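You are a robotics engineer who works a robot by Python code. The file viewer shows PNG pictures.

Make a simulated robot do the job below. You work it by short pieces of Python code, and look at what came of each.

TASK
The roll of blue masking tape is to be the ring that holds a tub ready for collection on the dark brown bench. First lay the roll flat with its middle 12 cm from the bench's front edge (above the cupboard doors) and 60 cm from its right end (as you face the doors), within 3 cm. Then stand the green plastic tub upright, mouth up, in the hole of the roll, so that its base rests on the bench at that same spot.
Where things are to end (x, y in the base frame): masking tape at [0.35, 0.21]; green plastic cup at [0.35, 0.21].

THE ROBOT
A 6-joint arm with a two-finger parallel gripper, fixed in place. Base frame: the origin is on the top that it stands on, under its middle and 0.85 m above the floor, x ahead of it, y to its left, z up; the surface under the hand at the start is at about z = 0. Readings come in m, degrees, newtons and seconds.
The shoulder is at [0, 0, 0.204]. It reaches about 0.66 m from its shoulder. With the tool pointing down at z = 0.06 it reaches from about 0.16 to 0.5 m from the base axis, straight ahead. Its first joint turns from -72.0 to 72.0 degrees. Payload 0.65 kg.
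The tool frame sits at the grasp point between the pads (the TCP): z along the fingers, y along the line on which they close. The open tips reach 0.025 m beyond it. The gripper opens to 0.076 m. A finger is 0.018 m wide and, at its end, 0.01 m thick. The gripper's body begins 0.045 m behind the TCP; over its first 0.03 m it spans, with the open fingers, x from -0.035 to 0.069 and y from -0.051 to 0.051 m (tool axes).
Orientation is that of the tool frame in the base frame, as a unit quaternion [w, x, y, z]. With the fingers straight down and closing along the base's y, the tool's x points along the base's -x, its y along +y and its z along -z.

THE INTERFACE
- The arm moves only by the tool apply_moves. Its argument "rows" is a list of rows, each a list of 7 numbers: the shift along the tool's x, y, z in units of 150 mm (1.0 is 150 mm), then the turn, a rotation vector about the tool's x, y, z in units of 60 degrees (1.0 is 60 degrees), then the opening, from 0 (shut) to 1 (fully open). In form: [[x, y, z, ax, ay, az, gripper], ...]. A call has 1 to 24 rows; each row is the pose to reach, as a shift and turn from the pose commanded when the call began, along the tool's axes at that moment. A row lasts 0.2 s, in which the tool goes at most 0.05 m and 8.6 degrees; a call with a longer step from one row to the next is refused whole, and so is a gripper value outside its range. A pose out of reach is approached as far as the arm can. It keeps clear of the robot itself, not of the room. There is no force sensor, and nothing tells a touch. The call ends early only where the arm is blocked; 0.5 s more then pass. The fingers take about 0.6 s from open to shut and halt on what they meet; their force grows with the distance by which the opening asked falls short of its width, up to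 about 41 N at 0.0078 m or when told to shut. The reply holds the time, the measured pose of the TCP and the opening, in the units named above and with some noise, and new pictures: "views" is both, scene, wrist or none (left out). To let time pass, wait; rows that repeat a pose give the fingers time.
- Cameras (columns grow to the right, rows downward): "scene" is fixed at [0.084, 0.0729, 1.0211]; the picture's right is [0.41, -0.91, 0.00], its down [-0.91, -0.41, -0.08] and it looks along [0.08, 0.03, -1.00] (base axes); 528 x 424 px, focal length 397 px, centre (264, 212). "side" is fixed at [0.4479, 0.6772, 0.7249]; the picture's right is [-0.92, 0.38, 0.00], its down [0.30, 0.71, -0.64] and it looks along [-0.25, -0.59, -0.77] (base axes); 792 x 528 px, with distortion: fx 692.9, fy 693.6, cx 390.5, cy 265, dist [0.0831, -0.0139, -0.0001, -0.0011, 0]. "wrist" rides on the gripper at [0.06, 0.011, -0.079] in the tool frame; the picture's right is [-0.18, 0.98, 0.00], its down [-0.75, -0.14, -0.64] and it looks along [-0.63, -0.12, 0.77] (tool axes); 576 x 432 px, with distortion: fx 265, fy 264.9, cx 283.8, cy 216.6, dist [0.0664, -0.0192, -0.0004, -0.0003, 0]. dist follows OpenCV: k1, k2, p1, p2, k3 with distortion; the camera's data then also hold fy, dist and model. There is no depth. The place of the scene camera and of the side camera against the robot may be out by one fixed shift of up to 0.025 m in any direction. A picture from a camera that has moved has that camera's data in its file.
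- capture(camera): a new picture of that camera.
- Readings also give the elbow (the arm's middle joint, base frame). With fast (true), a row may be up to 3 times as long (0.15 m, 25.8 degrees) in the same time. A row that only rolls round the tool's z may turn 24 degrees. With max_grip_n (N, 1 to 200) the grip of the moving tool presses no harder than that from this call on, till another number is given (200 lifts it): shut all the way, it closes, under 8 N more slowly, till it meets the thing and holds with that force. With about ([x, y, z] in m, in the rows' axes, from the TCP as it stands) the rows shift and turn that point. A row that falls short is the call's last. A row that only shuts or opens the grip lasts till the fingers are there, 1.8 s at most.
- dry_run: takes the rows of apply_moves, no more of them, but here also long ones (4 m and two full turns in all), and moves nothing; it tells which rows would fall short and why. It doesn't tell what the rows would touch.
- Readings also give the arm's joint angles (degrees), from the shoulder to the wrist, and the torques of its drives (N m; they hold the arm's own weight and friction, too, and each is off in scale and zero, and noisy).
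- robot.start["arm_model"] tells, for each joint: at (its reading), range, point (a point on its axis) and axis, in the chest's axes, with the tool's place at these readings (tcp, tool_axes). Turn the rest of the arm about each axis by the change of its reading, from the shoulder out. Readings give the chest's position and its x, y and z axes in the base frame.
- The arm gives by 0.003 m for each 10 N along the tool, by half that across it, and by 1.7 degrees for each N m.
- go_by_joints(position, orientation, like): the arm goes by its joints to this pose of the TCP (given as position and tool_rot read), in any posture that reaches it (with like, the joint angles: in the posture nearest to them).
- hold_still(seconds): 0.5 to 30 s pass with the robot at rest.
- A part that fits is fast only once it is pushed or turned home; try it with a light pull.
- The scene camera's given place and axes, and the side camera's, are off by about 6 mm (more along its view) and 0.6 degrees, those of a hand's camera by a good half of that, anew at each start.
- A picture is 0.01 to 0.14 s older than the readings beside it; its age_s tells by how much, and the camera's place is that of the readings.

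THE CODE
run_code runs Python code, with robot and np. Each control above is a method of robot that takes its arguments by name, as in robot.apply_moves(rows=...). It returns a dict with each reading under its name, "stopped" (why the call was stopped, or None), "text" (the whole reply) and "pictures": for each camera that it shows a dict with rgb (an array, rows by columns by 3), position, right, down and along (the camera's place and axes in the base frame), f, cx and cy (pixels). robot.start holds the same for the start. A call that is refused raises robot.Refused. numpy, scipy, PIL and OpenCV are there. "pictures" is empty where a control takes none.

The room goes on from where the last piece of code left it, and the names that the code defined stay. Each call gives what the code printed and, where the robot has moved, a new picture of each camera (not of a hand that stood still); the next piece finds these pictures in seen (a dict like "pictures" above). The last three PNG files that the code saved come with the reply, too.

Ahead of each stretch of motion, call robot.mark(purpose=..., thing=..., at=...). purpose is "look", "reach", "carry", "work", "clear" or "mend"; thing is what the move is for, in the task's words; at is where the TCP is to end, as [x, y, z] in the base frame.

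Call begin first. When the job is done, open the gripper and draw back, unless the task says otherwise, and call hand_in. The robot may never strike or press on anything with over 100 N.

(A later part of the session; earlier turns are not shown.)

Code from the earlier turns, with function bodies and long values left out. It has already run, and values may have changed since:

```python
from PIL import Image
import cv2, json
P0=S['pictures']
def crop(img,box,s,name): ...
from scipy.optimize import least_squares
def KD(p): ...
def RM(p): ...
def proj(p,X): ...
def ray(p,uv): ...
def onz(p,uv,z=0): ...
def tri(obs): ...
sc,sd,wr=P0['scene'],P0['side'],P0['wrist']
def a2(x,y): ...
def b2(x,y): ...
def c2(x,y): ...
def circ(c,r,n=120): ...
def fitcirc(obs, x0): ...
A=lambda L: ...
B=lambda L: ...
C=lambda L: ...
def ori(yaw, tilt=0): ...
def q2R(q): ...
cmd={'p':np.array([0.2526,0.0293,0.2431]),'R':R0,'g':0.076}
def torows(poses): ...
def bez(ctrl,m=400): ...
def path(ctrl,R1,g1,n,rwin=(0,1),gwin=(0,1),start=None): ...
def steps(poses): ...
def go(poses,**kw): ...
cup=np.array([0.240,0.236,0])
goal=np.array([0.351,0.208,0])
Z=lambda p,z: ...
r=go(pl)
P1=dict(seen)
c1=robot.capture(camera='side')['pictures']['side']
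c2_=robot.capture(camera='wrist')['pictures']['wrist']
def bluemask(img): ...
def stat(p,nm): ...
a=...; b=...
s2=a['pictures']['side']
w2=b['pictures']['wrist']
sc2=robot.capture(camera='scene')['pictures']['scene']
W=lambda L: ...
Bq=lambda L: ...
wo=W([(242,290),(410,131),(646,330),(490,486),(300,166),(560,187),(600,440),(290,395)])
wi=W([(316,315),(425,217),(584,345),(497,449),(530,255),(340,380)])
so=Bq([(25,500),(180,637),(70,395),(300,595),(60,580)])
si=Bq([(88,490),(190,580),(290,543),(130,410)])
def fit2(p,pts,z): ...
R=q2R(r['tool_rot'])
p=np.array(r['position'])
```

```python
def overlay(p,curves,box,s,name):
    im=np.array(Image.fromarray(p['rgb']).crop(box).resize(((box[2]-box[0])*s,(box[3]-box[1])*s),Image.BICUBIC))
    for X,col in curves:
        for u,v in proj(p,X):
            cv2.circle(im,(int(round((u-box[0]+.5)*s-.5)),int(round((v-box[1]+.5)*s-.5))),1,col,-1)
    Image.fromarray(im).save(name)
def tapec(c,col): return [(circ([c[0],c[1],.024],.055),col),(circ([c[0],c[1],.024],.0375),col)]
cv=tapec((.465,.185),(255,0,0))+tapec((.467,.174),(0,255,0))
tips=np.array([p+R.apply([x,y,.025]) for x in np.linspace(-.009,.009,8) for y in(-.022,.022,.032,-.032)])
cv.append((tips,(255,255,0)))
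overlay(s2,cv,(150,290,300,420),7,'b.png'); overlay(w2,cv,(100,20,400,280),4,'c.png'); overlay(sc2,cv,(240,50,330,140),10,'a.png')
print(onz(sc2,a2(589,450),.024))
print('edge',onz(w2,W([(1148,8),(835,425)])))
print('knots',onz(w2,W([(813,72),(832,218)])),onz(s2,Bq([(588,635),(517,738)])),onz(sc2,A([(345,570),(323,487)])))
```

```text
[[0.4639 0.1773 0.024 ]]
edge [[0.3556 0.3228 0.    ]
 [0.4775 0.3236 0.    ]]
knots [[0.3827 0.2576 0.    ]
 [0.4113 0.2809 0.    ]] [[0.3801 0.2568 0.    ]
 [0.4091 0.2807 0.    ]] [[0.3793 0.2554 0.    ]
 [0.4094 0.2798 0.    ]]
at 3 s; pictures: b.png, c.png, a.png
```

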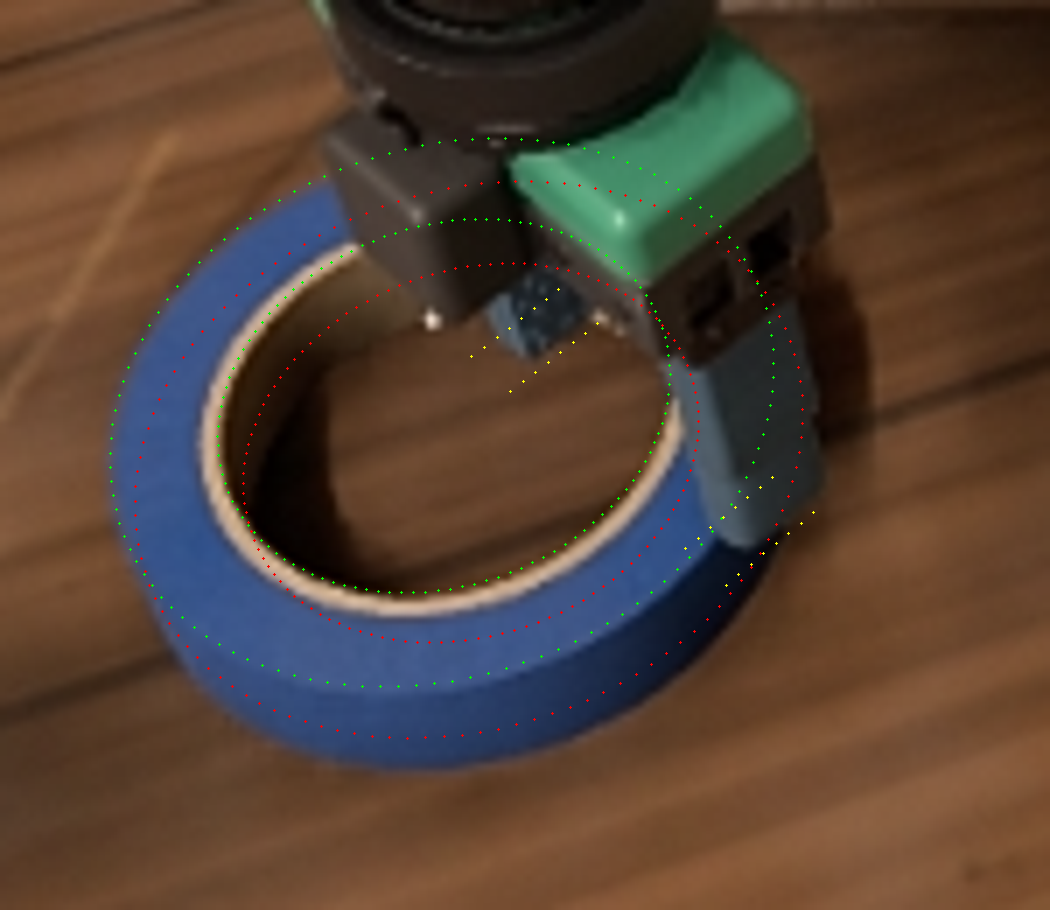

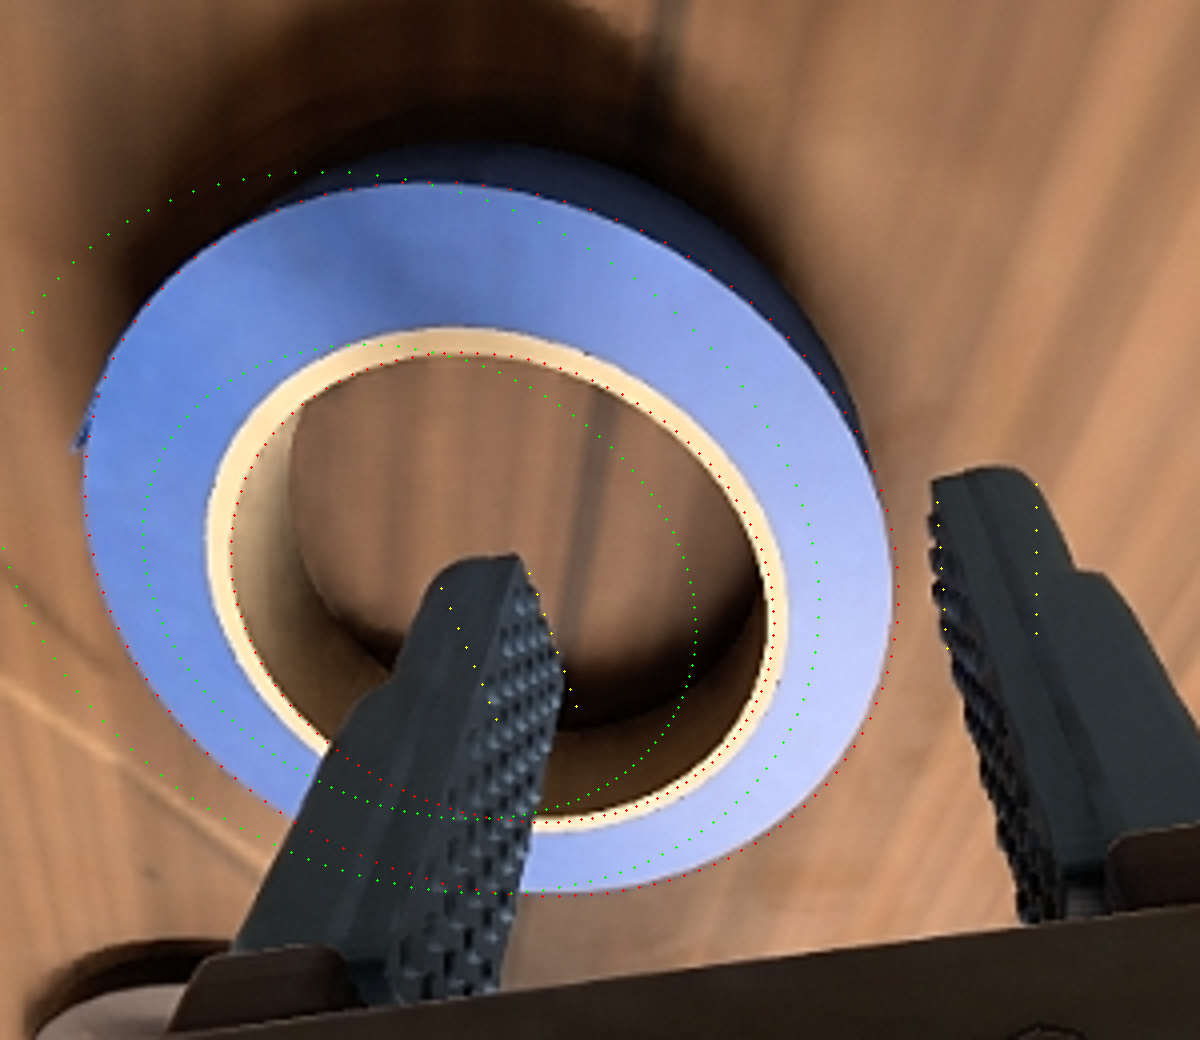

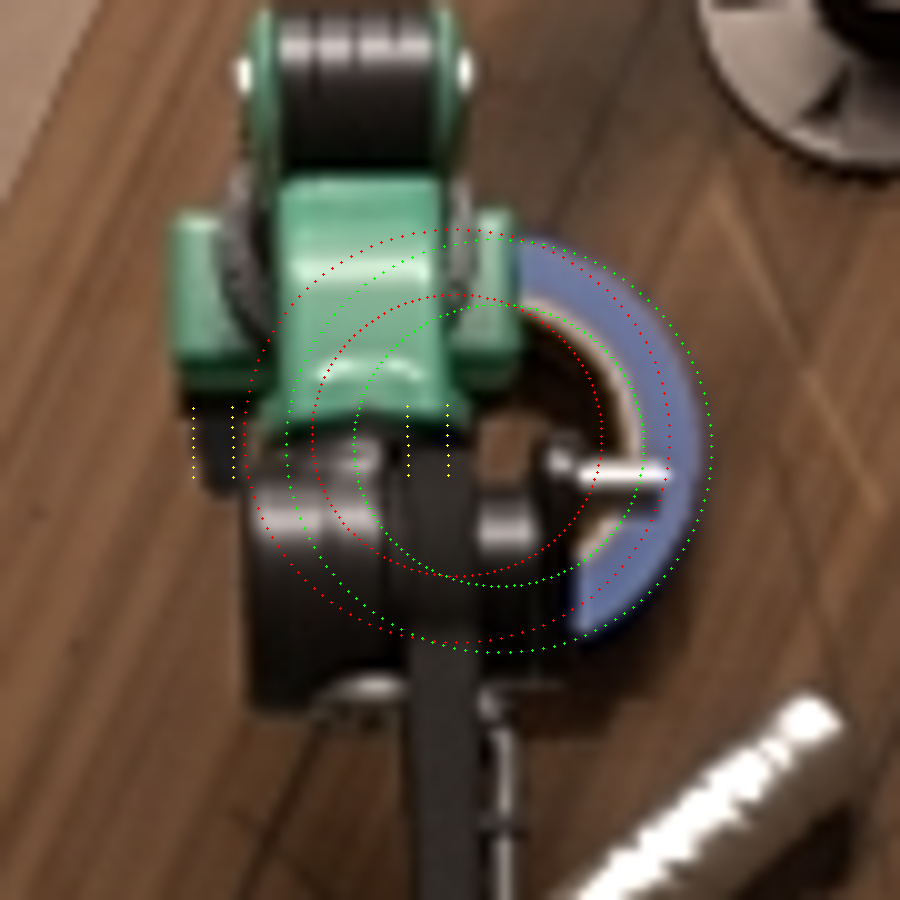

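```python
for cam in ('wrist','side','scene'):
    a=robot.capture(camera=cam); print(a['text'],a['pictures'][cam]['age_s'],a['pictures'][cam]['position'])
Cq=lambda L:[(100+(x+.5)/4-.5,20+(y+.5)/4-.5) for x,y in L]
Bs=lambda L:[(150+(x+.5)/7-.5,290+(y+.5)/7-.5) for x,y in L]
print('seam w',onz(w2,Cq([(665,10),(645,130),(600,420),(572,620)])))
print('seam s',onz(s2,Bs([(10,712),(160,665),(900,415),(1040,368)])))
print('seam w0',onz(wr,C([(610,10),(508,600)])))
print('P1 wrist',fit2(P1['wrist'],[(191,133),(402,125),(295,31),(293,231)],.024),'side',fit2(P1['side'],[(194,372),(292,362),(240,411)],.024))
print('scratch w',onz(w2,W([(135,340),(330,470)])),'s',onz(s2,Bs([(165,135),(5,405)])))
```

```text
taken 0.041 [0.3795 0.1969 0.1553]
taken 0.023 [0.4479 0.6772 0.7249]
taken 0.036 [0.084  0.0729 1.0211]
seam w [[0.3934 0.1916 0.    ]
 [0.4054 0.1915 0.    ]
 [0.4423 0.1918 0.    ]
 [0.4769 0.1926 0.    ]]
seam s [[0.5479 0.1895 0.    ]
 [0.5235 0.1903 0.    ]
 [0.3952 0.1908 0.    ]
 [0.3696 0.1909 0.    ]]
seam w0 [[0.2345 0.1894 0.    ]
 [0.3821 0.1912 0.    ]]
P1 wrist [0.4438 0.2195 0.0548] side [0.4414 0.2157 0.0562]
scratch w [[0.5018 0.0831 0.    ]
 [0.5476 0.1406 0.    ]] s [[0.5011 0.0803 0.    ]
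 [0.538  0.128  0.    ]]
at 3 s; pictures: none, as the robot has not moved
```

```python
robot.mark(purpose='look',thing='roll of blue masking tape',at=[float(v) for v in cmd['p']])
r=robot.hold_still(seconds=0.5); print(r['text'])
w3=robot.capture(camera='wrist')['pictures']['wrist']; s3=robot.capture(camera='side')['pictures']['side']; sc3=robot.capture(camera='scene')['pictures']['scene']
stat(s3,'side'); stat(w3,'w')
overlay(s3,cv,(130,270,300,420),6,'b.png'); overlay(w3,cv,(60,20,400,280),3,'c.png'); overlay(sc3,cv,(240,50,330,140),10,'a.png')
```

```text
time: 3.6
position: [0.4387, 0.2122, 0.0771]
tool_rot: [0.001, -0.215, 0.977, -0.001]
opening: 0.0437
joint angles: [-25.9, 70.9, 0.0, 97.7, -0.1, 90.0, 1.1]
joint torques: [-0.1, -9.41, -0.25, -2.96, 0.04, 0.04, 0.08]
elbow: [0.1695, 0.0792, 0.2693]
chest position: [0.0011, 0.0004, 0.2038]
chest axes: [[1.0, 0.0, 0.0], [0.0, 1.0, 0.0], [0.0, 0.0, 1.0]]
side 2443 202.58 368.37
w 12339 196.24 136.56
at 4 s; pictures: scene, wrist, side, b.png, c.png, a.png
```

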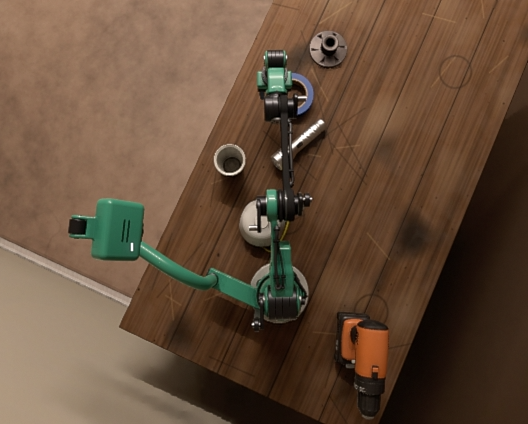

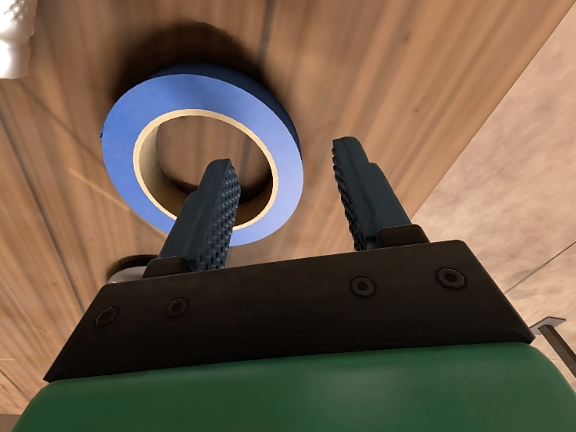

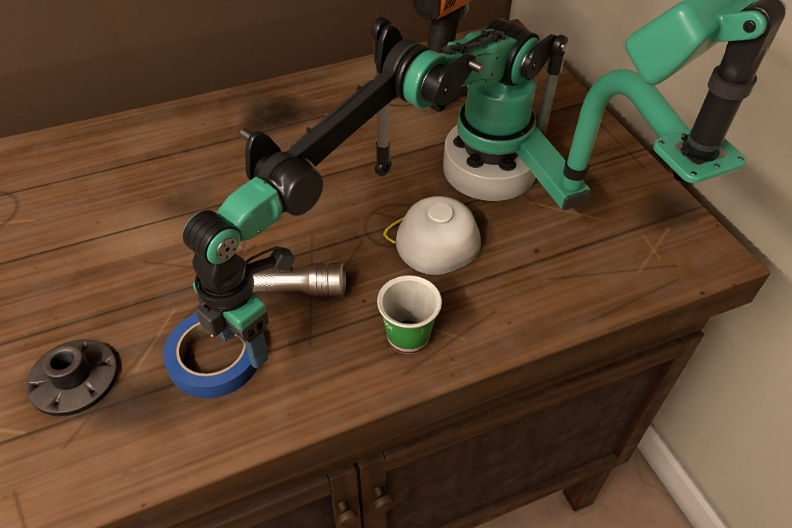

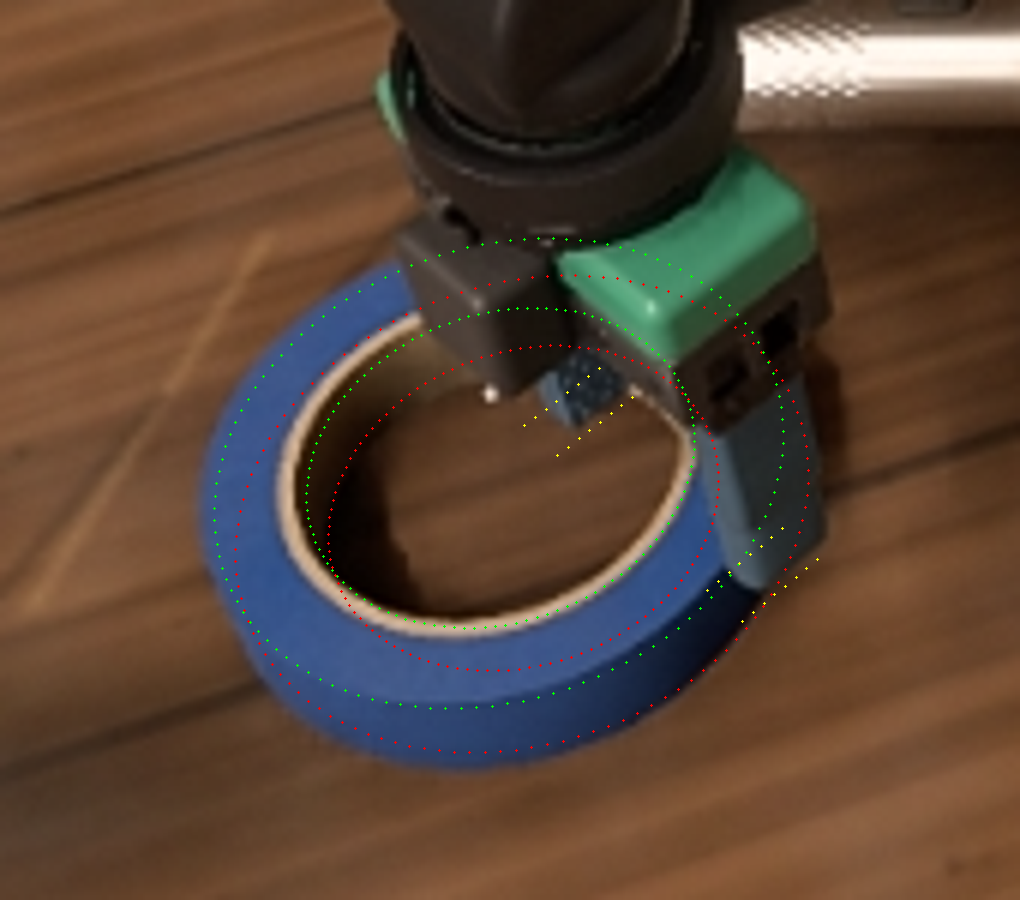

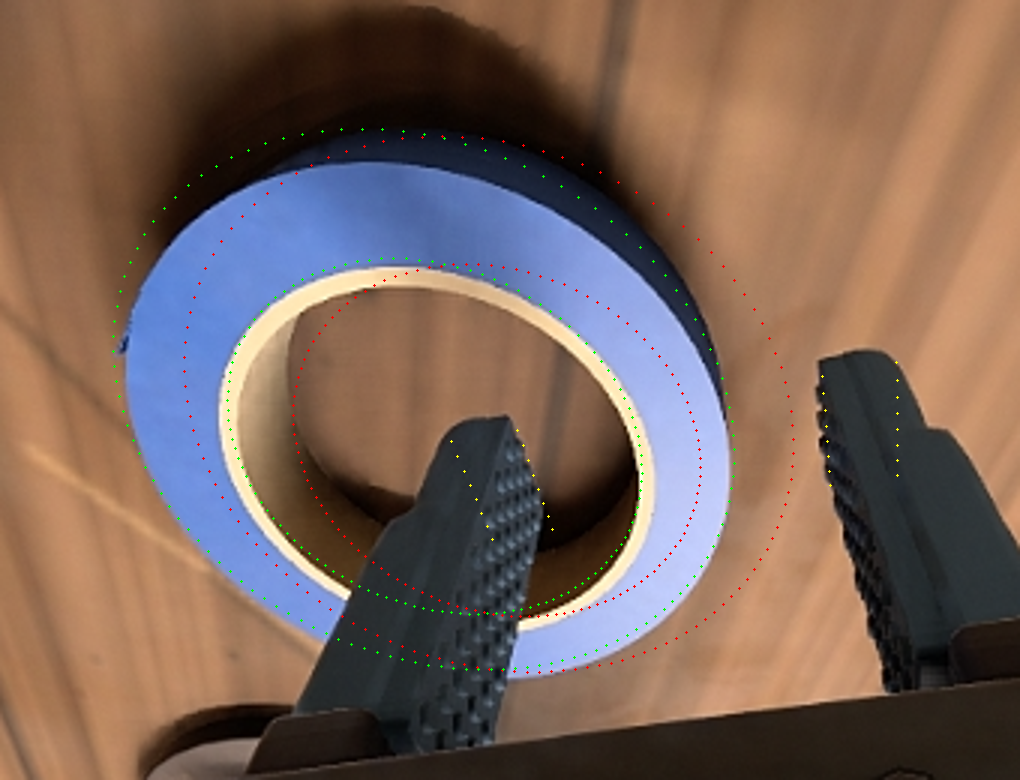

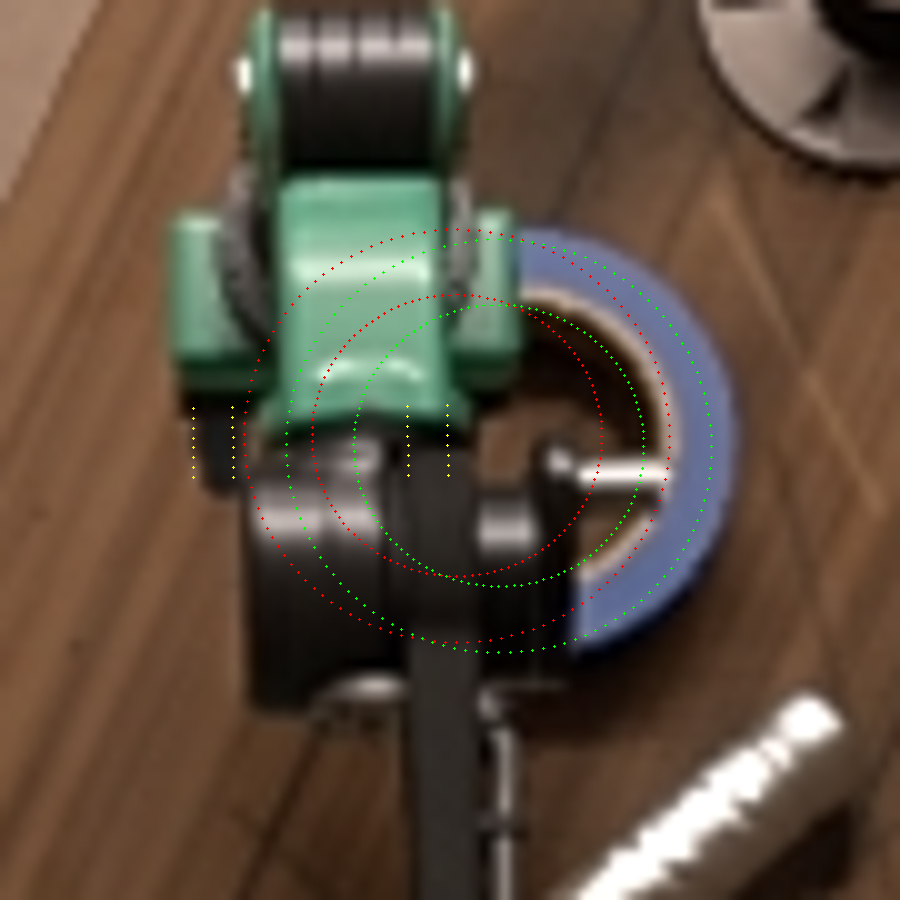

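```python
def M(box,s): return lambda L:[(box[0]+(x+.5)/s-.5,box[1]+(y+.5)/s-.5) for x,y in L]
mw=M((60,20),3); ms=M((130,270),6); ma=M((240,50),10)
print('w',fit2(w3,mw([(125,380),(370,162),(730,490),(540,678),(200,214),(600,247),(680,618),(200,545)]),.024),fit2(w3,mw([(237,415),(405,287),(638,485),(530,618),(570,355),(290,545)]),.024))
print('s',fit2(s3,ms([(199,510),(450,700),(300,315),(650,640),(260,640)]),.024),fit2(s3,ms([(295,480),(460,621),(620,563),(380,345)]),.024))
print('sc',fit2(sc3,ma([(737,435),(530,225),(680,290),(680,585),(590,638)]),.024))
```

```text
w [0.4713 0.1754 0.055 ] [0.4709 0.1746 0.037 ]
s [0.4679 0.1712 0.0561] [0.4681 0.1715 0.038 ]
sc [0.4716 0.1699 0.0566]
at 4 s; pictures: none, as the robot has not moved
```

```python
tape=np.array([0.470,0.174,0]); EY=lambda y: ori(y).apply([0,1,0])
for y in (25,30,35,40):
    g=tape+0.0463*EY(y); print(y,g,np.hypot(*g[:2]),robot.dry_run(rows=torows([(Z(g,.029),ori(y),.044)]))['text'])
YP=-20
pT=goal+0.0463*EY(YP); gC=cup+0.034*EY(YP); pC=goal+0.034*EY(YP)
print(pT,gC,pC)
test=[(Z(pT,.05),ori(YP),.044),(Z(pT,.029),ori(YP),.044),(Z(gC,.13),ori(YP,-7),.044),(Z(gC,.075),ori(YP,-7),.044),(Z(pC,.12),ori(YP,-7),.044),(Z(pC,.075),ori(YP,-7),.044),(Z(pC,.2),ori(YP,0),.044)]
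print(robot.dry_run(rows=torows(test))['text'])
w4=robot.capture(camera='wrist')['pictures']['wrist']; stat(w4,'w')
```

```text
25 [0.4504 0.216  0.    ] 0.499529069825141 every row is in reach
30 [0.4468 0.2141 0.    ] 0.49549211670412713 every row is in reach
35 [0.4434 0.2119 0.    ] 0.4914824531308638 every row is in reach
40 [0.4402 0.2095 0.    ] 0.4875316421900558 every row is in reach
[0.3668 0.2515 0.    ] [0.2516 0.2679 0.    ] [0.3626 0.2399 0.    ]
every row is in reach
w 12060 195.8 138.66
at 4 s; pictures: scene, wrist, side
```

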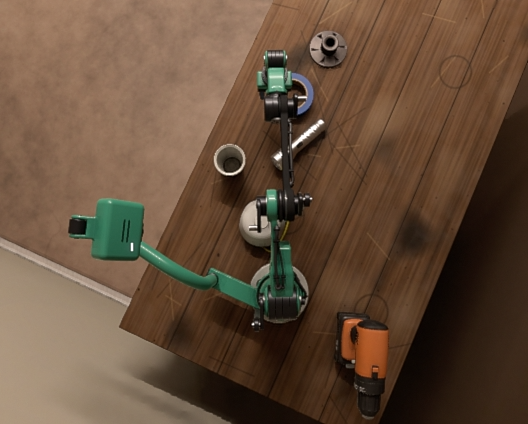

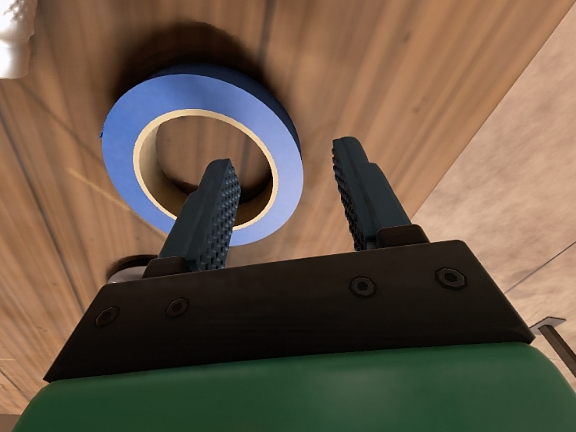

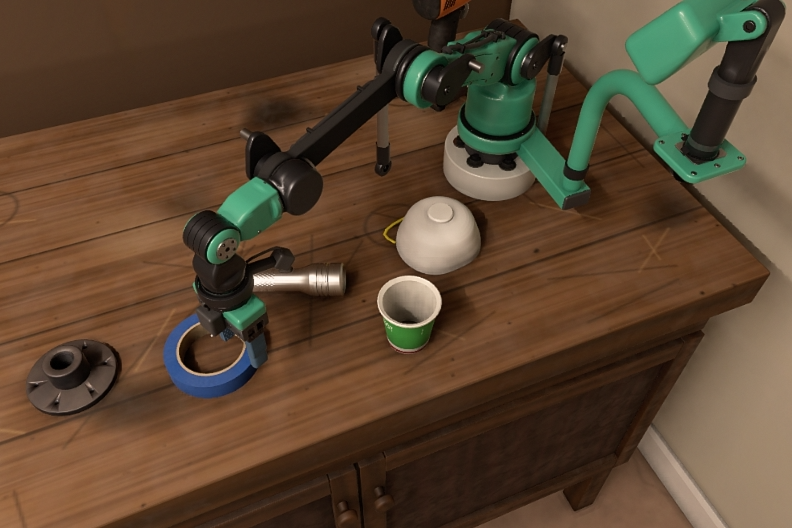

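```python
crop(seen['side']['rgb'],(220,0,600,290),3,'b.png'); crop(seen['scene']['rgb'],(210,130,350,340),5,'a.png')
```

```text
at 4 s; pictures: b.png, a.png
```

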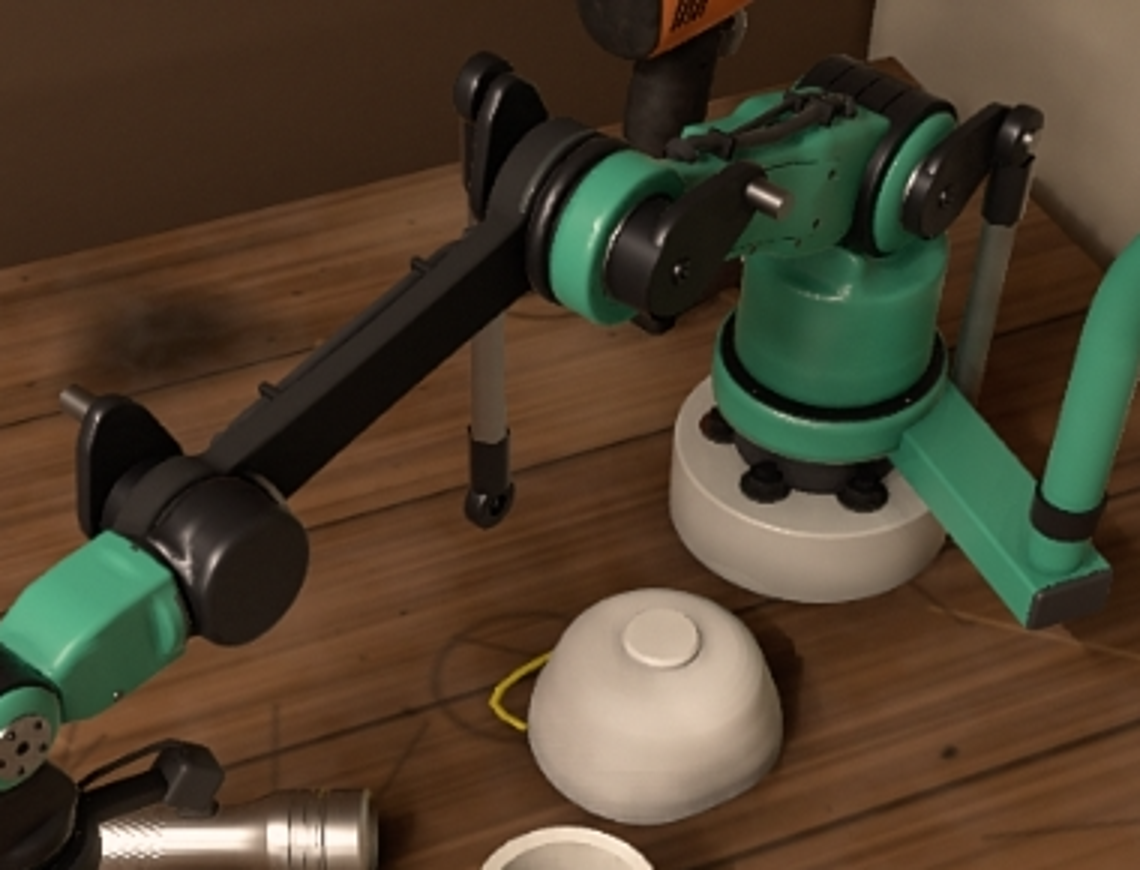

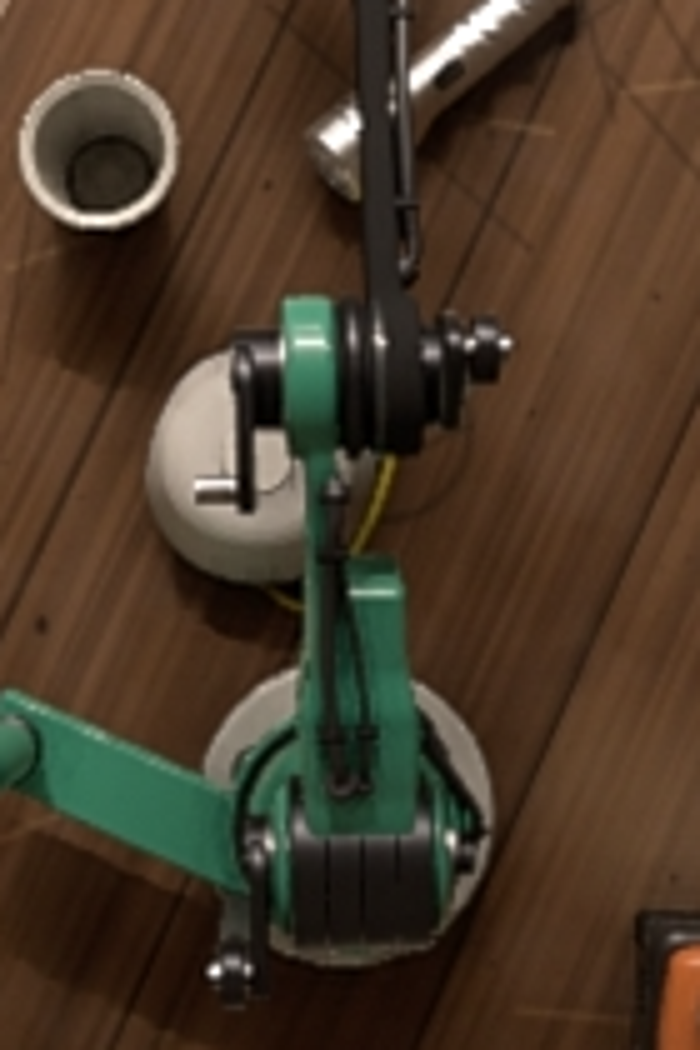

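```python
YG=32; gT=tape+0.0463*EY(YG)
robot.mark(purpose='reach',thing='roll of blue masking tape',at=[float(v) for v in Z(gT,0.029)])
pl=path([Z(gT,0.065),Z(gT,0.029)],ori(YG),0.044,4,rwin=(0,.6))
print(steps(pl))
r=go(pl,views='wrist')
wA=r['pictures']['wrist']; Image.fromarray(wA['rgb']).save('c.png')
# close only if the wall is still between the fingers
m=bluemask(wA['rgb']); 
pts=proj(wA,[Z(gT+0.002*EY(YG)+k*ori(YG).apply([1,0,0]),.024) for k in(-.004,0,.004)]).round().astype(int)
ok=[bool(m[v,u]) for u,v in pts]; print(pts,ok)
if r['stopped'] is None and sum(ok)>=2:
    r=go([(cmd['p'],cmd['R'],0.0)],max_grip_n=25)
```

```text
(np.float64(0.015034975420166982), np.float64(3.736979166666675))
time: 4.7
position: [0.4468, 0.2153, 0.0279]
tool_rot: [0.0, -0.275, 0.961, -0.001]
opening: 0.0437
joint angles: [-25.7, 82.0, 0.0, 100.7, -0.1, 90.0, -6.2]
joint torques: [-0.5, -9.97, -0.18, -2.79, 0.07, 0.03, 0.15]
elbow: [0.1778, 0.0861, 0.232]
joints allow a turn about the tool's z of: [170.0, -160.0]
chest position: [0.0011, 0.0004, 0.2038]
chest axes: [[1.0, 0.0, 0.0], [0.0, 1.0, 0.0], [0.0, 0.0, 1.0]]
stopped None err [ 0.0013  0.002  -0.0011] [-0.1102 -0.0316 -0.062 ]
[[292 206]
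 [291 198]
 [289 189]] [False, False, False]
at 5 s; pictures: scene, wrist, side, c.png
```

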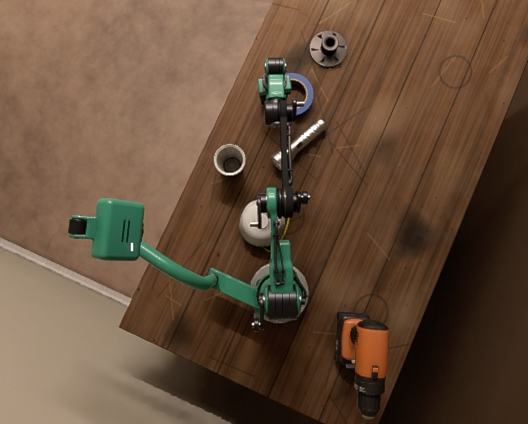

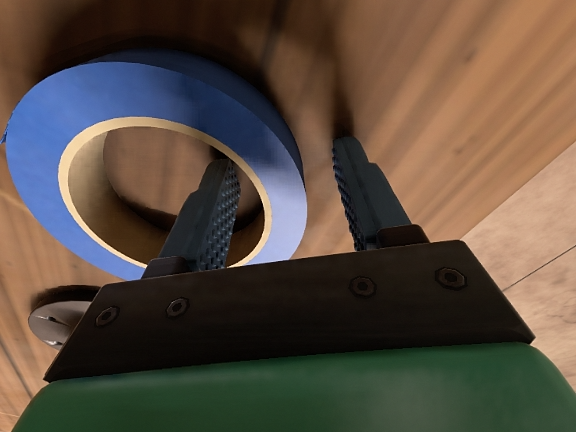

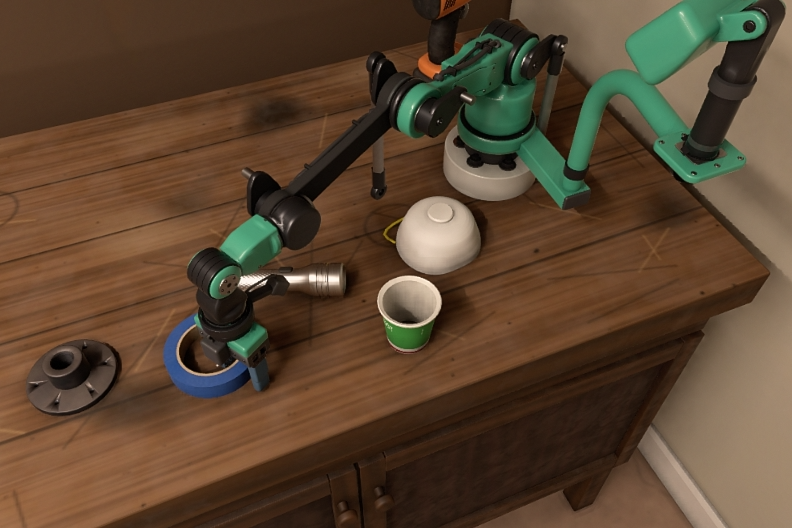

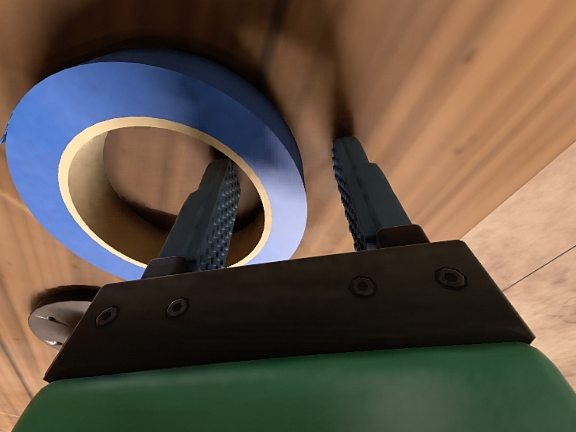

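```python
r=go([(cmd['p'],cmd['R'],0.0)],max_grip_n=25)
```

```text
time: 6.3
position: [0.4467, 0.2154, 0.0279]
tool_rot: [-0.001, -0.275, 0.961, 0.0]
opening: 0.016
joint angles: [-25.7, 81.9, 0.0, 100.8, 0.0, 90.0, -6.2]
joint torques: [-0.18, -9.29, -0.21, -3.18, 0.0, 0.07, 0.1]
elbow: [0.1778, 0.0861, 0.232]
joints allow a turn about the tool's z of: [170.0, -160.0]
chest position: [0.0011, 0.0004, 0.2038]
chest axes: [[1.0, 0.0, 0.0], [0.0, 1.0, 0.0], [0.0, 0.0, 1.0]]
stopped None err [ 0.0012  0.0021 -0.0011] [-0.0316  0.1102 -0.062 ]
at 6 s; pictures: scene, wrist, side
```

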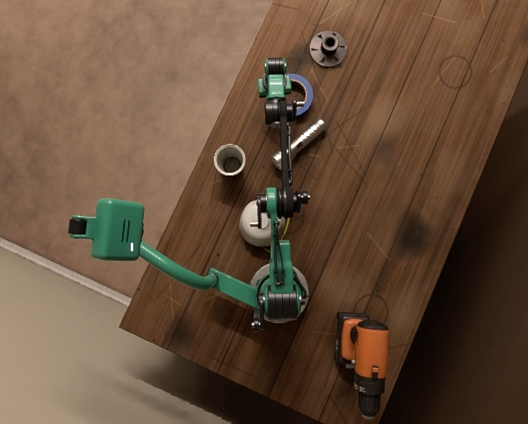

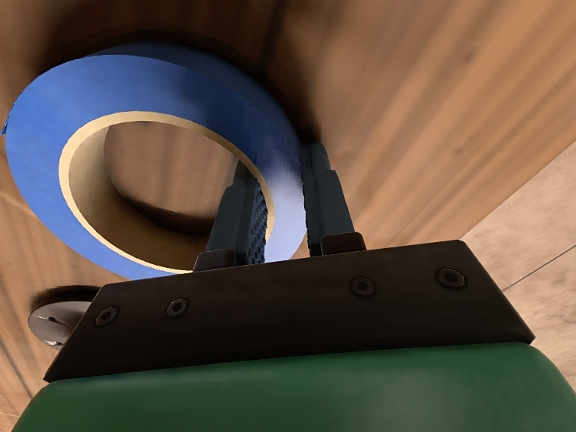

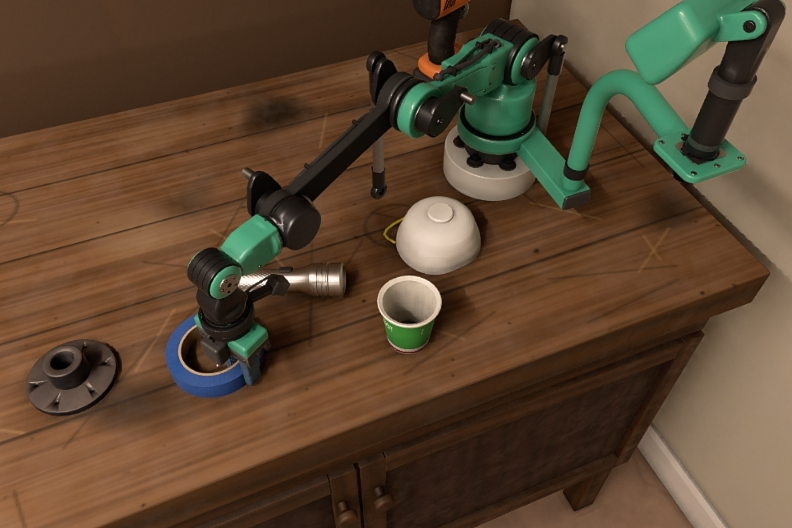

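```python
wB=seen['wrist']
def ringfit(p,c0,z,r0,sign=1,chan=None,span=0.004,n=90,excl=None):
    # radial edge search on a horizontal circle; returns edge points
    from scipy.ndimage import map_coordinates
    img=p['rgb'].astype(float); g=chan(img)
    out=[];st=[]
    for t in np.linspace(0,2*np.pi,n,endpoint=False):
        rr=np.linspace(r0-span,r0+span,41)
        X=np.c_[c0[0]+rr*np.cos(t),c0[1]+rr*np.sin(t),np.full(41,z)]
        uv=proj(p,X)
        if (uv<1).any() or (uv[:,0]>img.shape[1]-2).any() or (uv[:,1]>img.shape[0]-2).any(): continue
        v=map_coordinates(g,[uv[:,1],uv[:,0]],order=1); d=sign*np.gradient(np.convolve(np.pad(v,2,'edge'),np.ones(5)/5,'valid'))
        i=d.argmax()
        if 1<i<39: out.append(X[i]);st.append(d[i])
    out=np.array(out);st=np.array(st);k=st>0.4*np.percentile(st,75);Q=out[k]
    rs=least_squares(lambda x:np.hypot(Q[:,0]-x[0],Q[:,1]-x[1])-x[2],[c0[0],c0[1],r0],loss='cauchy',f_scale=0.0004)
    return rs.x,len(Q),np.median(np.abs(rs.fun))
bl=lambda im: im[...,2]-im[...,0]
f=ringfit(wB,(.470,.175),.024,.040,1,bl); print(f)
R=q2R(r['tool_rot']); off=R.inv().apply(Z(f[0],.024)-np.array(r['position'])); print(off)
overlay(wB,tapec(f[0],(255,0,0)),(0,20,380,300),3,'c.png')
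```

```text
(array([0.4681, 0.1747, 0.0396]), 69, np.float64(6.0544626108972877e-05))
[ 0.0034 -0.0459  0.0039]
at 6 s; pictures: c.png
```

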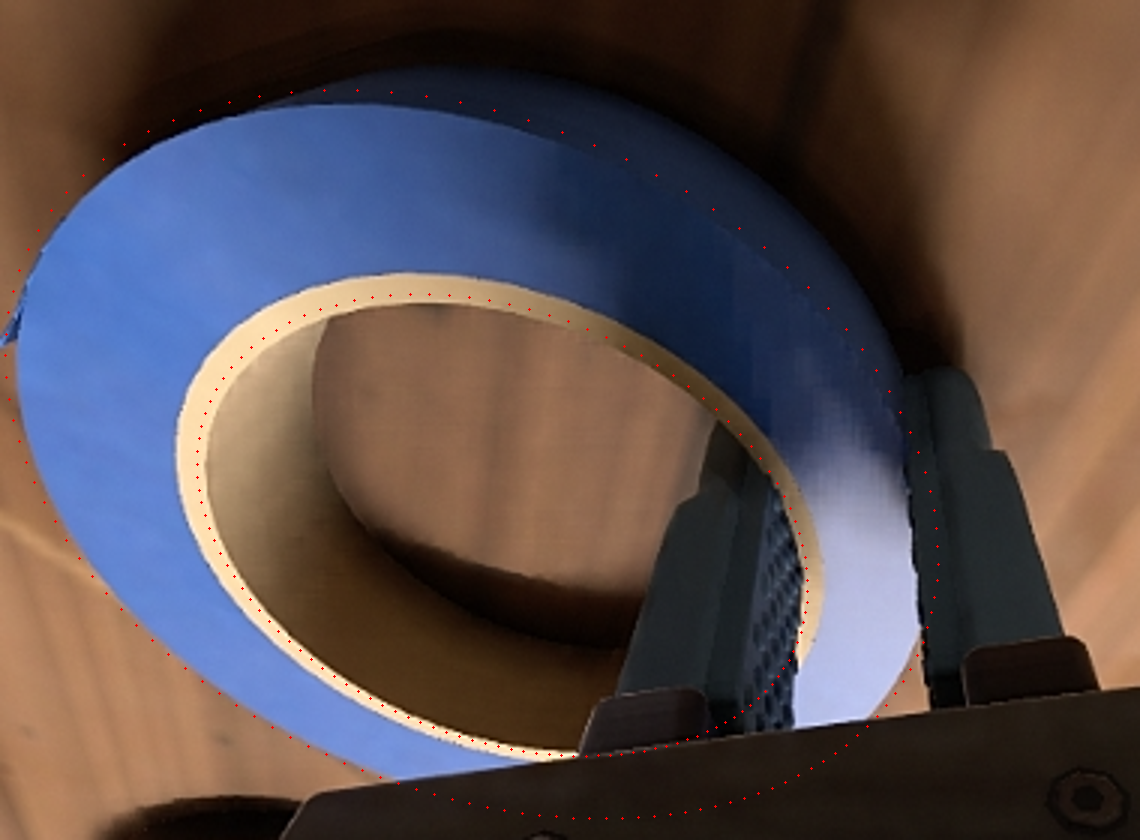

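```python
offT=np.array([0.002,-0.046,0])
c0=cmd['p']+cmd['R'].apply(offT); c1_=Z(goal,0.028)
pl=path([c0+[0,0,.045],c1_+[0,0,.05],c1_],ori(YP),0.0,12,rwin=(.08,.85),start=(c0,cmd['R'],0.0))
pl=[(p-R.apply(offT),R,g) for p,R,g in pl]
print(steps(pl)); print(np.array([q[0] for q in pl]))
d=robot.dry_run(rows=torows(pl))['text']; print(d)
if 'every row' in d and steps(pl)[1]<8.5:
    robot.mark(purpose='carry',thing='roll of blue masking tape',at=[float(v) for v in pl[-1][0]])
    r=go(pl)
```

```text
(np.float64(0.012312991934381713), np.float64(7.6794733044733166))
[[0.4449 0.2134 0.0345]
 [0.4418 0.215  0.0432]
 [0.4369 0.2196 0.0519]
 [0.4287 0.2253 0.0586]
 [0.4188 0.2313 0.0627]
 [0.408  0.2368 0.0641]
 [0.3972 0.2416 0.0629]
 [0.3873 0.2452 0.0587]
 [0.3794 0.2475 0.0517]
 [0.3725 0.2494 0.0424]
 [0.3691 0.2504 0.0335]
 [0.3686 0.2505 0.028 ]]
every row is in reach
time: 9.2
position: [0.3682, 0.251, 0.0281]
tool_rot: [0.001, 0.176, 0.984, -0.001]
opening: 0.016
joint angles: [-34.1, 61.4, 0.0, 121.7, 0.0, 90.0, 54.3]
joint torques: [-0.33, -8.44, -0.22, -2.84, 0.15, 0.07, 0.12]
elbow: [0.1465, 0.0977, 0.3016]
joints allow a turn about the tool's z of: [110.0, -220.0]
chest position: [0.0011, 0.0004, 0.2038]
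chest axes: [[1.0, 0.0, 0.0], [0.0, 1.0, 0.0], [0.0, 0.0, 1.0]]
stopped None err [-0.0004  0.0005  0.0001] [-0.1328 -0.093  -0.2816]
at 9 s; pictures: scene, wrist, side
```

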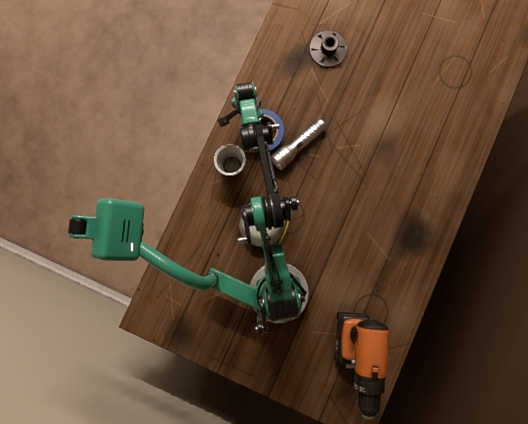

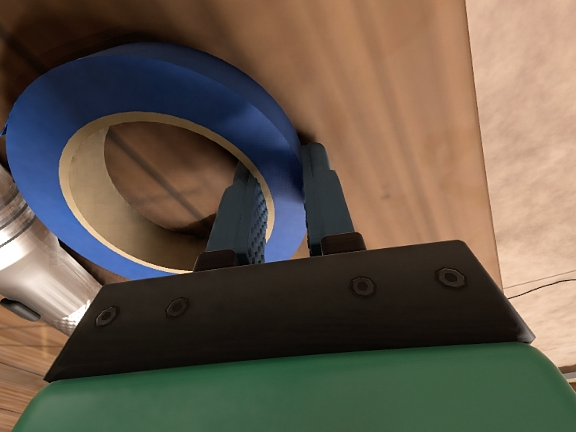

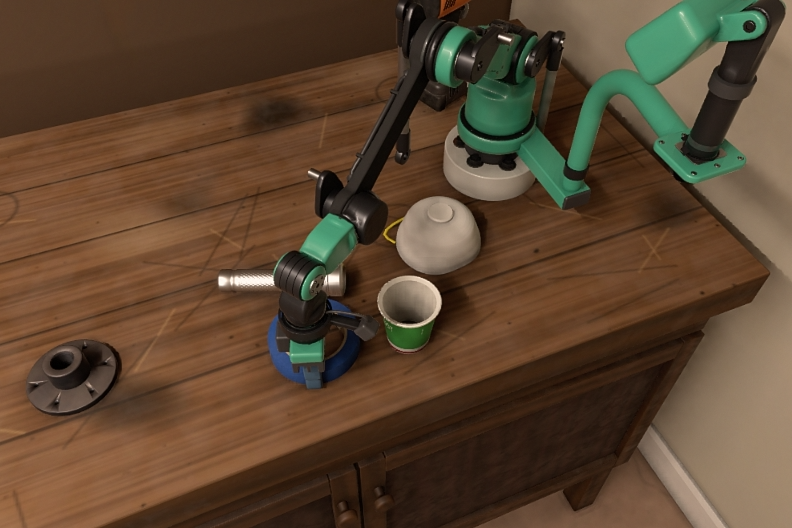

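```python
robot.mark(purpose='clear',thing='roll of blue masking tape',at=[float(v) for v in cmd['p']])
r=go([(cmd['p'],cmd['R'],0.038)])
if r['opening']>0.033:
    RC=ori(YP,-7); tz=RC.apply([0,0,1])
    gC=Z(cup+0.0345*EY(YP),0.075); pre=gC-0.047*tz
    p0=cmd['p']
    pl=path([p0+[0,0,.09],Z(p0*0.7+pre*0.3,.165),pre+[0.005,0,.035],pre],RC,0.038,9,rwin=(.3,.95))
    print(steps(pl)); print(np.array([q[0] for q in pl]))
    robot.mark(purpose='reach',thing='green plastic tub',at=[float(v) for v in gC])
    r=go(pl)
```

```text
time: 9.9
position: [0.3683, 0.2511, 0.028]
tool_rot: [0.001, 0.176, 0.984, 0.0]
opening: 0.0379
joint angles: [-34.1, 61.4, 0.0, 121.7, 0.0, 90.0, 54.3]
joint torques: [-0.07, -8.76, -0.34, -2.68, 0.04, -0.02, 0.09]
elbow: [0.1444, 0.0964, 0.2993]
joints allow a turn about the tool's z of: [110.0, -220.0]
chest position: [0.0011, 0.0004, 0.2038]
chest axes: [[1.0, 0.0, 0.0], [0.0, 1.0, 0.0], [0.0, 0.0, 1.0]]
stopped None err [-0.0003  0.0006  0.    ] [-0.0199 -0.1129 -0.2816]
(np.float64(0.031666069567165646), np.float64(1.6397594175371963))
[[0.3684 0.2506 0.0392]
 [0.3668 0.2509 0.0594]
 [0.3615 0.252  0.0855]
 [0.3493 0.2545 0.1134]
 [0.3276 0.2591 0.136 ]
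 [0.2997 0.2649 0.1464]
 [0.2739 0.2701 0.1435]
 [0.2579 0.2732 0.1319]
 [0.2538 0.2738 0.1216]]
time: 12.2
position: [0.2553, 0.2735, 0.1218]
tool_rot: [-0.009, 0.174, 0.983, -0.059]
opening: 0.0379
joint angles: [-48.3, 33.6, 0.0, 115.1, -2.7, 96.3, 68.3]
joint torques: [-0.42, -6.86, -0.2, -2.66, 0.12, 0.07, 0.12]
elbow: [0.0724, 0.0832, 0.3742]
joints allow a turn about the tool's z of: [100.0, -240.0]
chest position: [0.0011, 0.0004, 0.2038]
chest axes: [[1.0, 0.0, 0.0], [0.0, 1.0, 0.0], [0.0, 0.0, 1.0]]
stopped None err [ 0.0015 -0.0003  0.0002] [ 0.0939 -0.2073 -0.0659]
at 12 s; pictures: scene, wrist, side
```

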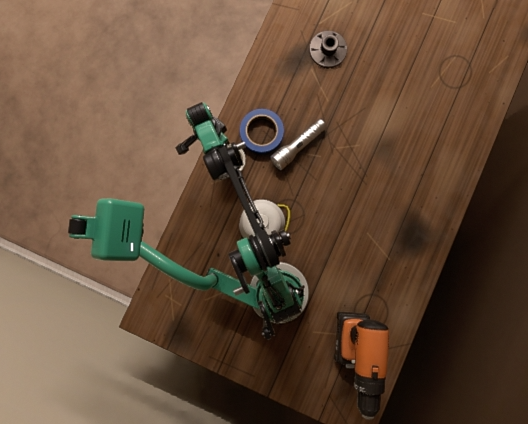

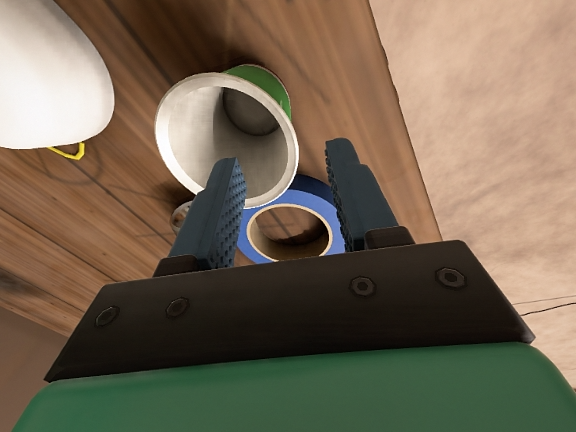

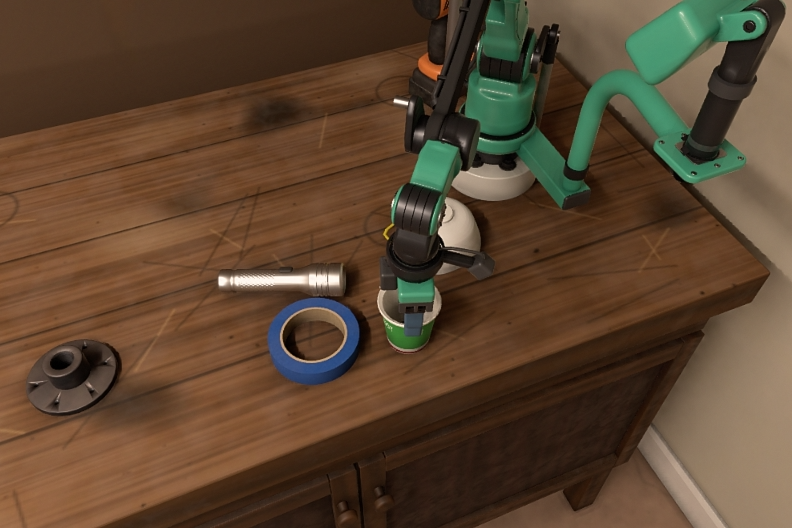

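```python
P2=dict(seen); wC=P2['wrist']
for nm in('scene','side','wrist'):
    print(nm,'tape core',ringfit(P2[nm],goal,.023,.040,1,bl,span=.006))
for nm in('scene','side'):
    print(nm,'tape core at start',ringfit(P0[nm],(.419,.254),.023,.040,1,bl,span=.006))
gr=lambda im: im[...,2]
for z in(.072,.075,.078):
    print(z,'rim',ringfit(wC,cup,z,.038,-1,gr,span=.006), ringfit(P0['side'],cup,z,.038,-1,gr,span=.004))
def cupc(c,col,z=0): return [(circ([c[0],c[1],.075+z],.038),col),(circ([c[0],c[1],.075+z],.032),col),(circ([c[0],c[1],z],.025),col)]
overlay(wC,cupc(cup,(255,0,0))+tapec(goal,(0,255,0)),(130,40,390,280),4,'c.png')
```

```text
scene tape core (array([0.3514, 0.203 , 0.0412]), 90, np.float64(0.0005959265884612763))
side tape core (array([0.3516, 0.2022, 0.0406]), 90, np.float64(0.00021008533131982102))
wrist tape core (array([0.353 , 0.2061, 0.0409]), 70, np.float64(7.539065119179997e-05))
scene tape core at start (array([0.4201, 0.2542, 0.0418]), 90, np.float64(0.0002622499512571763))
side tape core at start (array([0.4194, 0.2535, 0.0408]), 90, np.float64(0.0001014218798424324))
0.072 rim (array([0.2421, 0.238 , 0.0387]), 76, np.float64(0.0001775436043883298)) (array([0.2397, 0.2336, 0.038 ]), 90, np.float64(0.00017134285083052897))
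0.075 rim (array([0.2412, 0.2397, 0.0378]), 76, np.float64(0.00017700744914132469)) (array([0.2406, 0.2356, 0.0379]), 90, np.float64(0.0002019524790579097))
0.078 rim (array([0.2404, 0.2416, 0.0369]), 64, np.float64(0.00017984074297061614)) (array([0.2416, 0.2376, 0.0377]), 90, np.float64(0.00016912969045848256))
at 12 s; pictures: c.png
```

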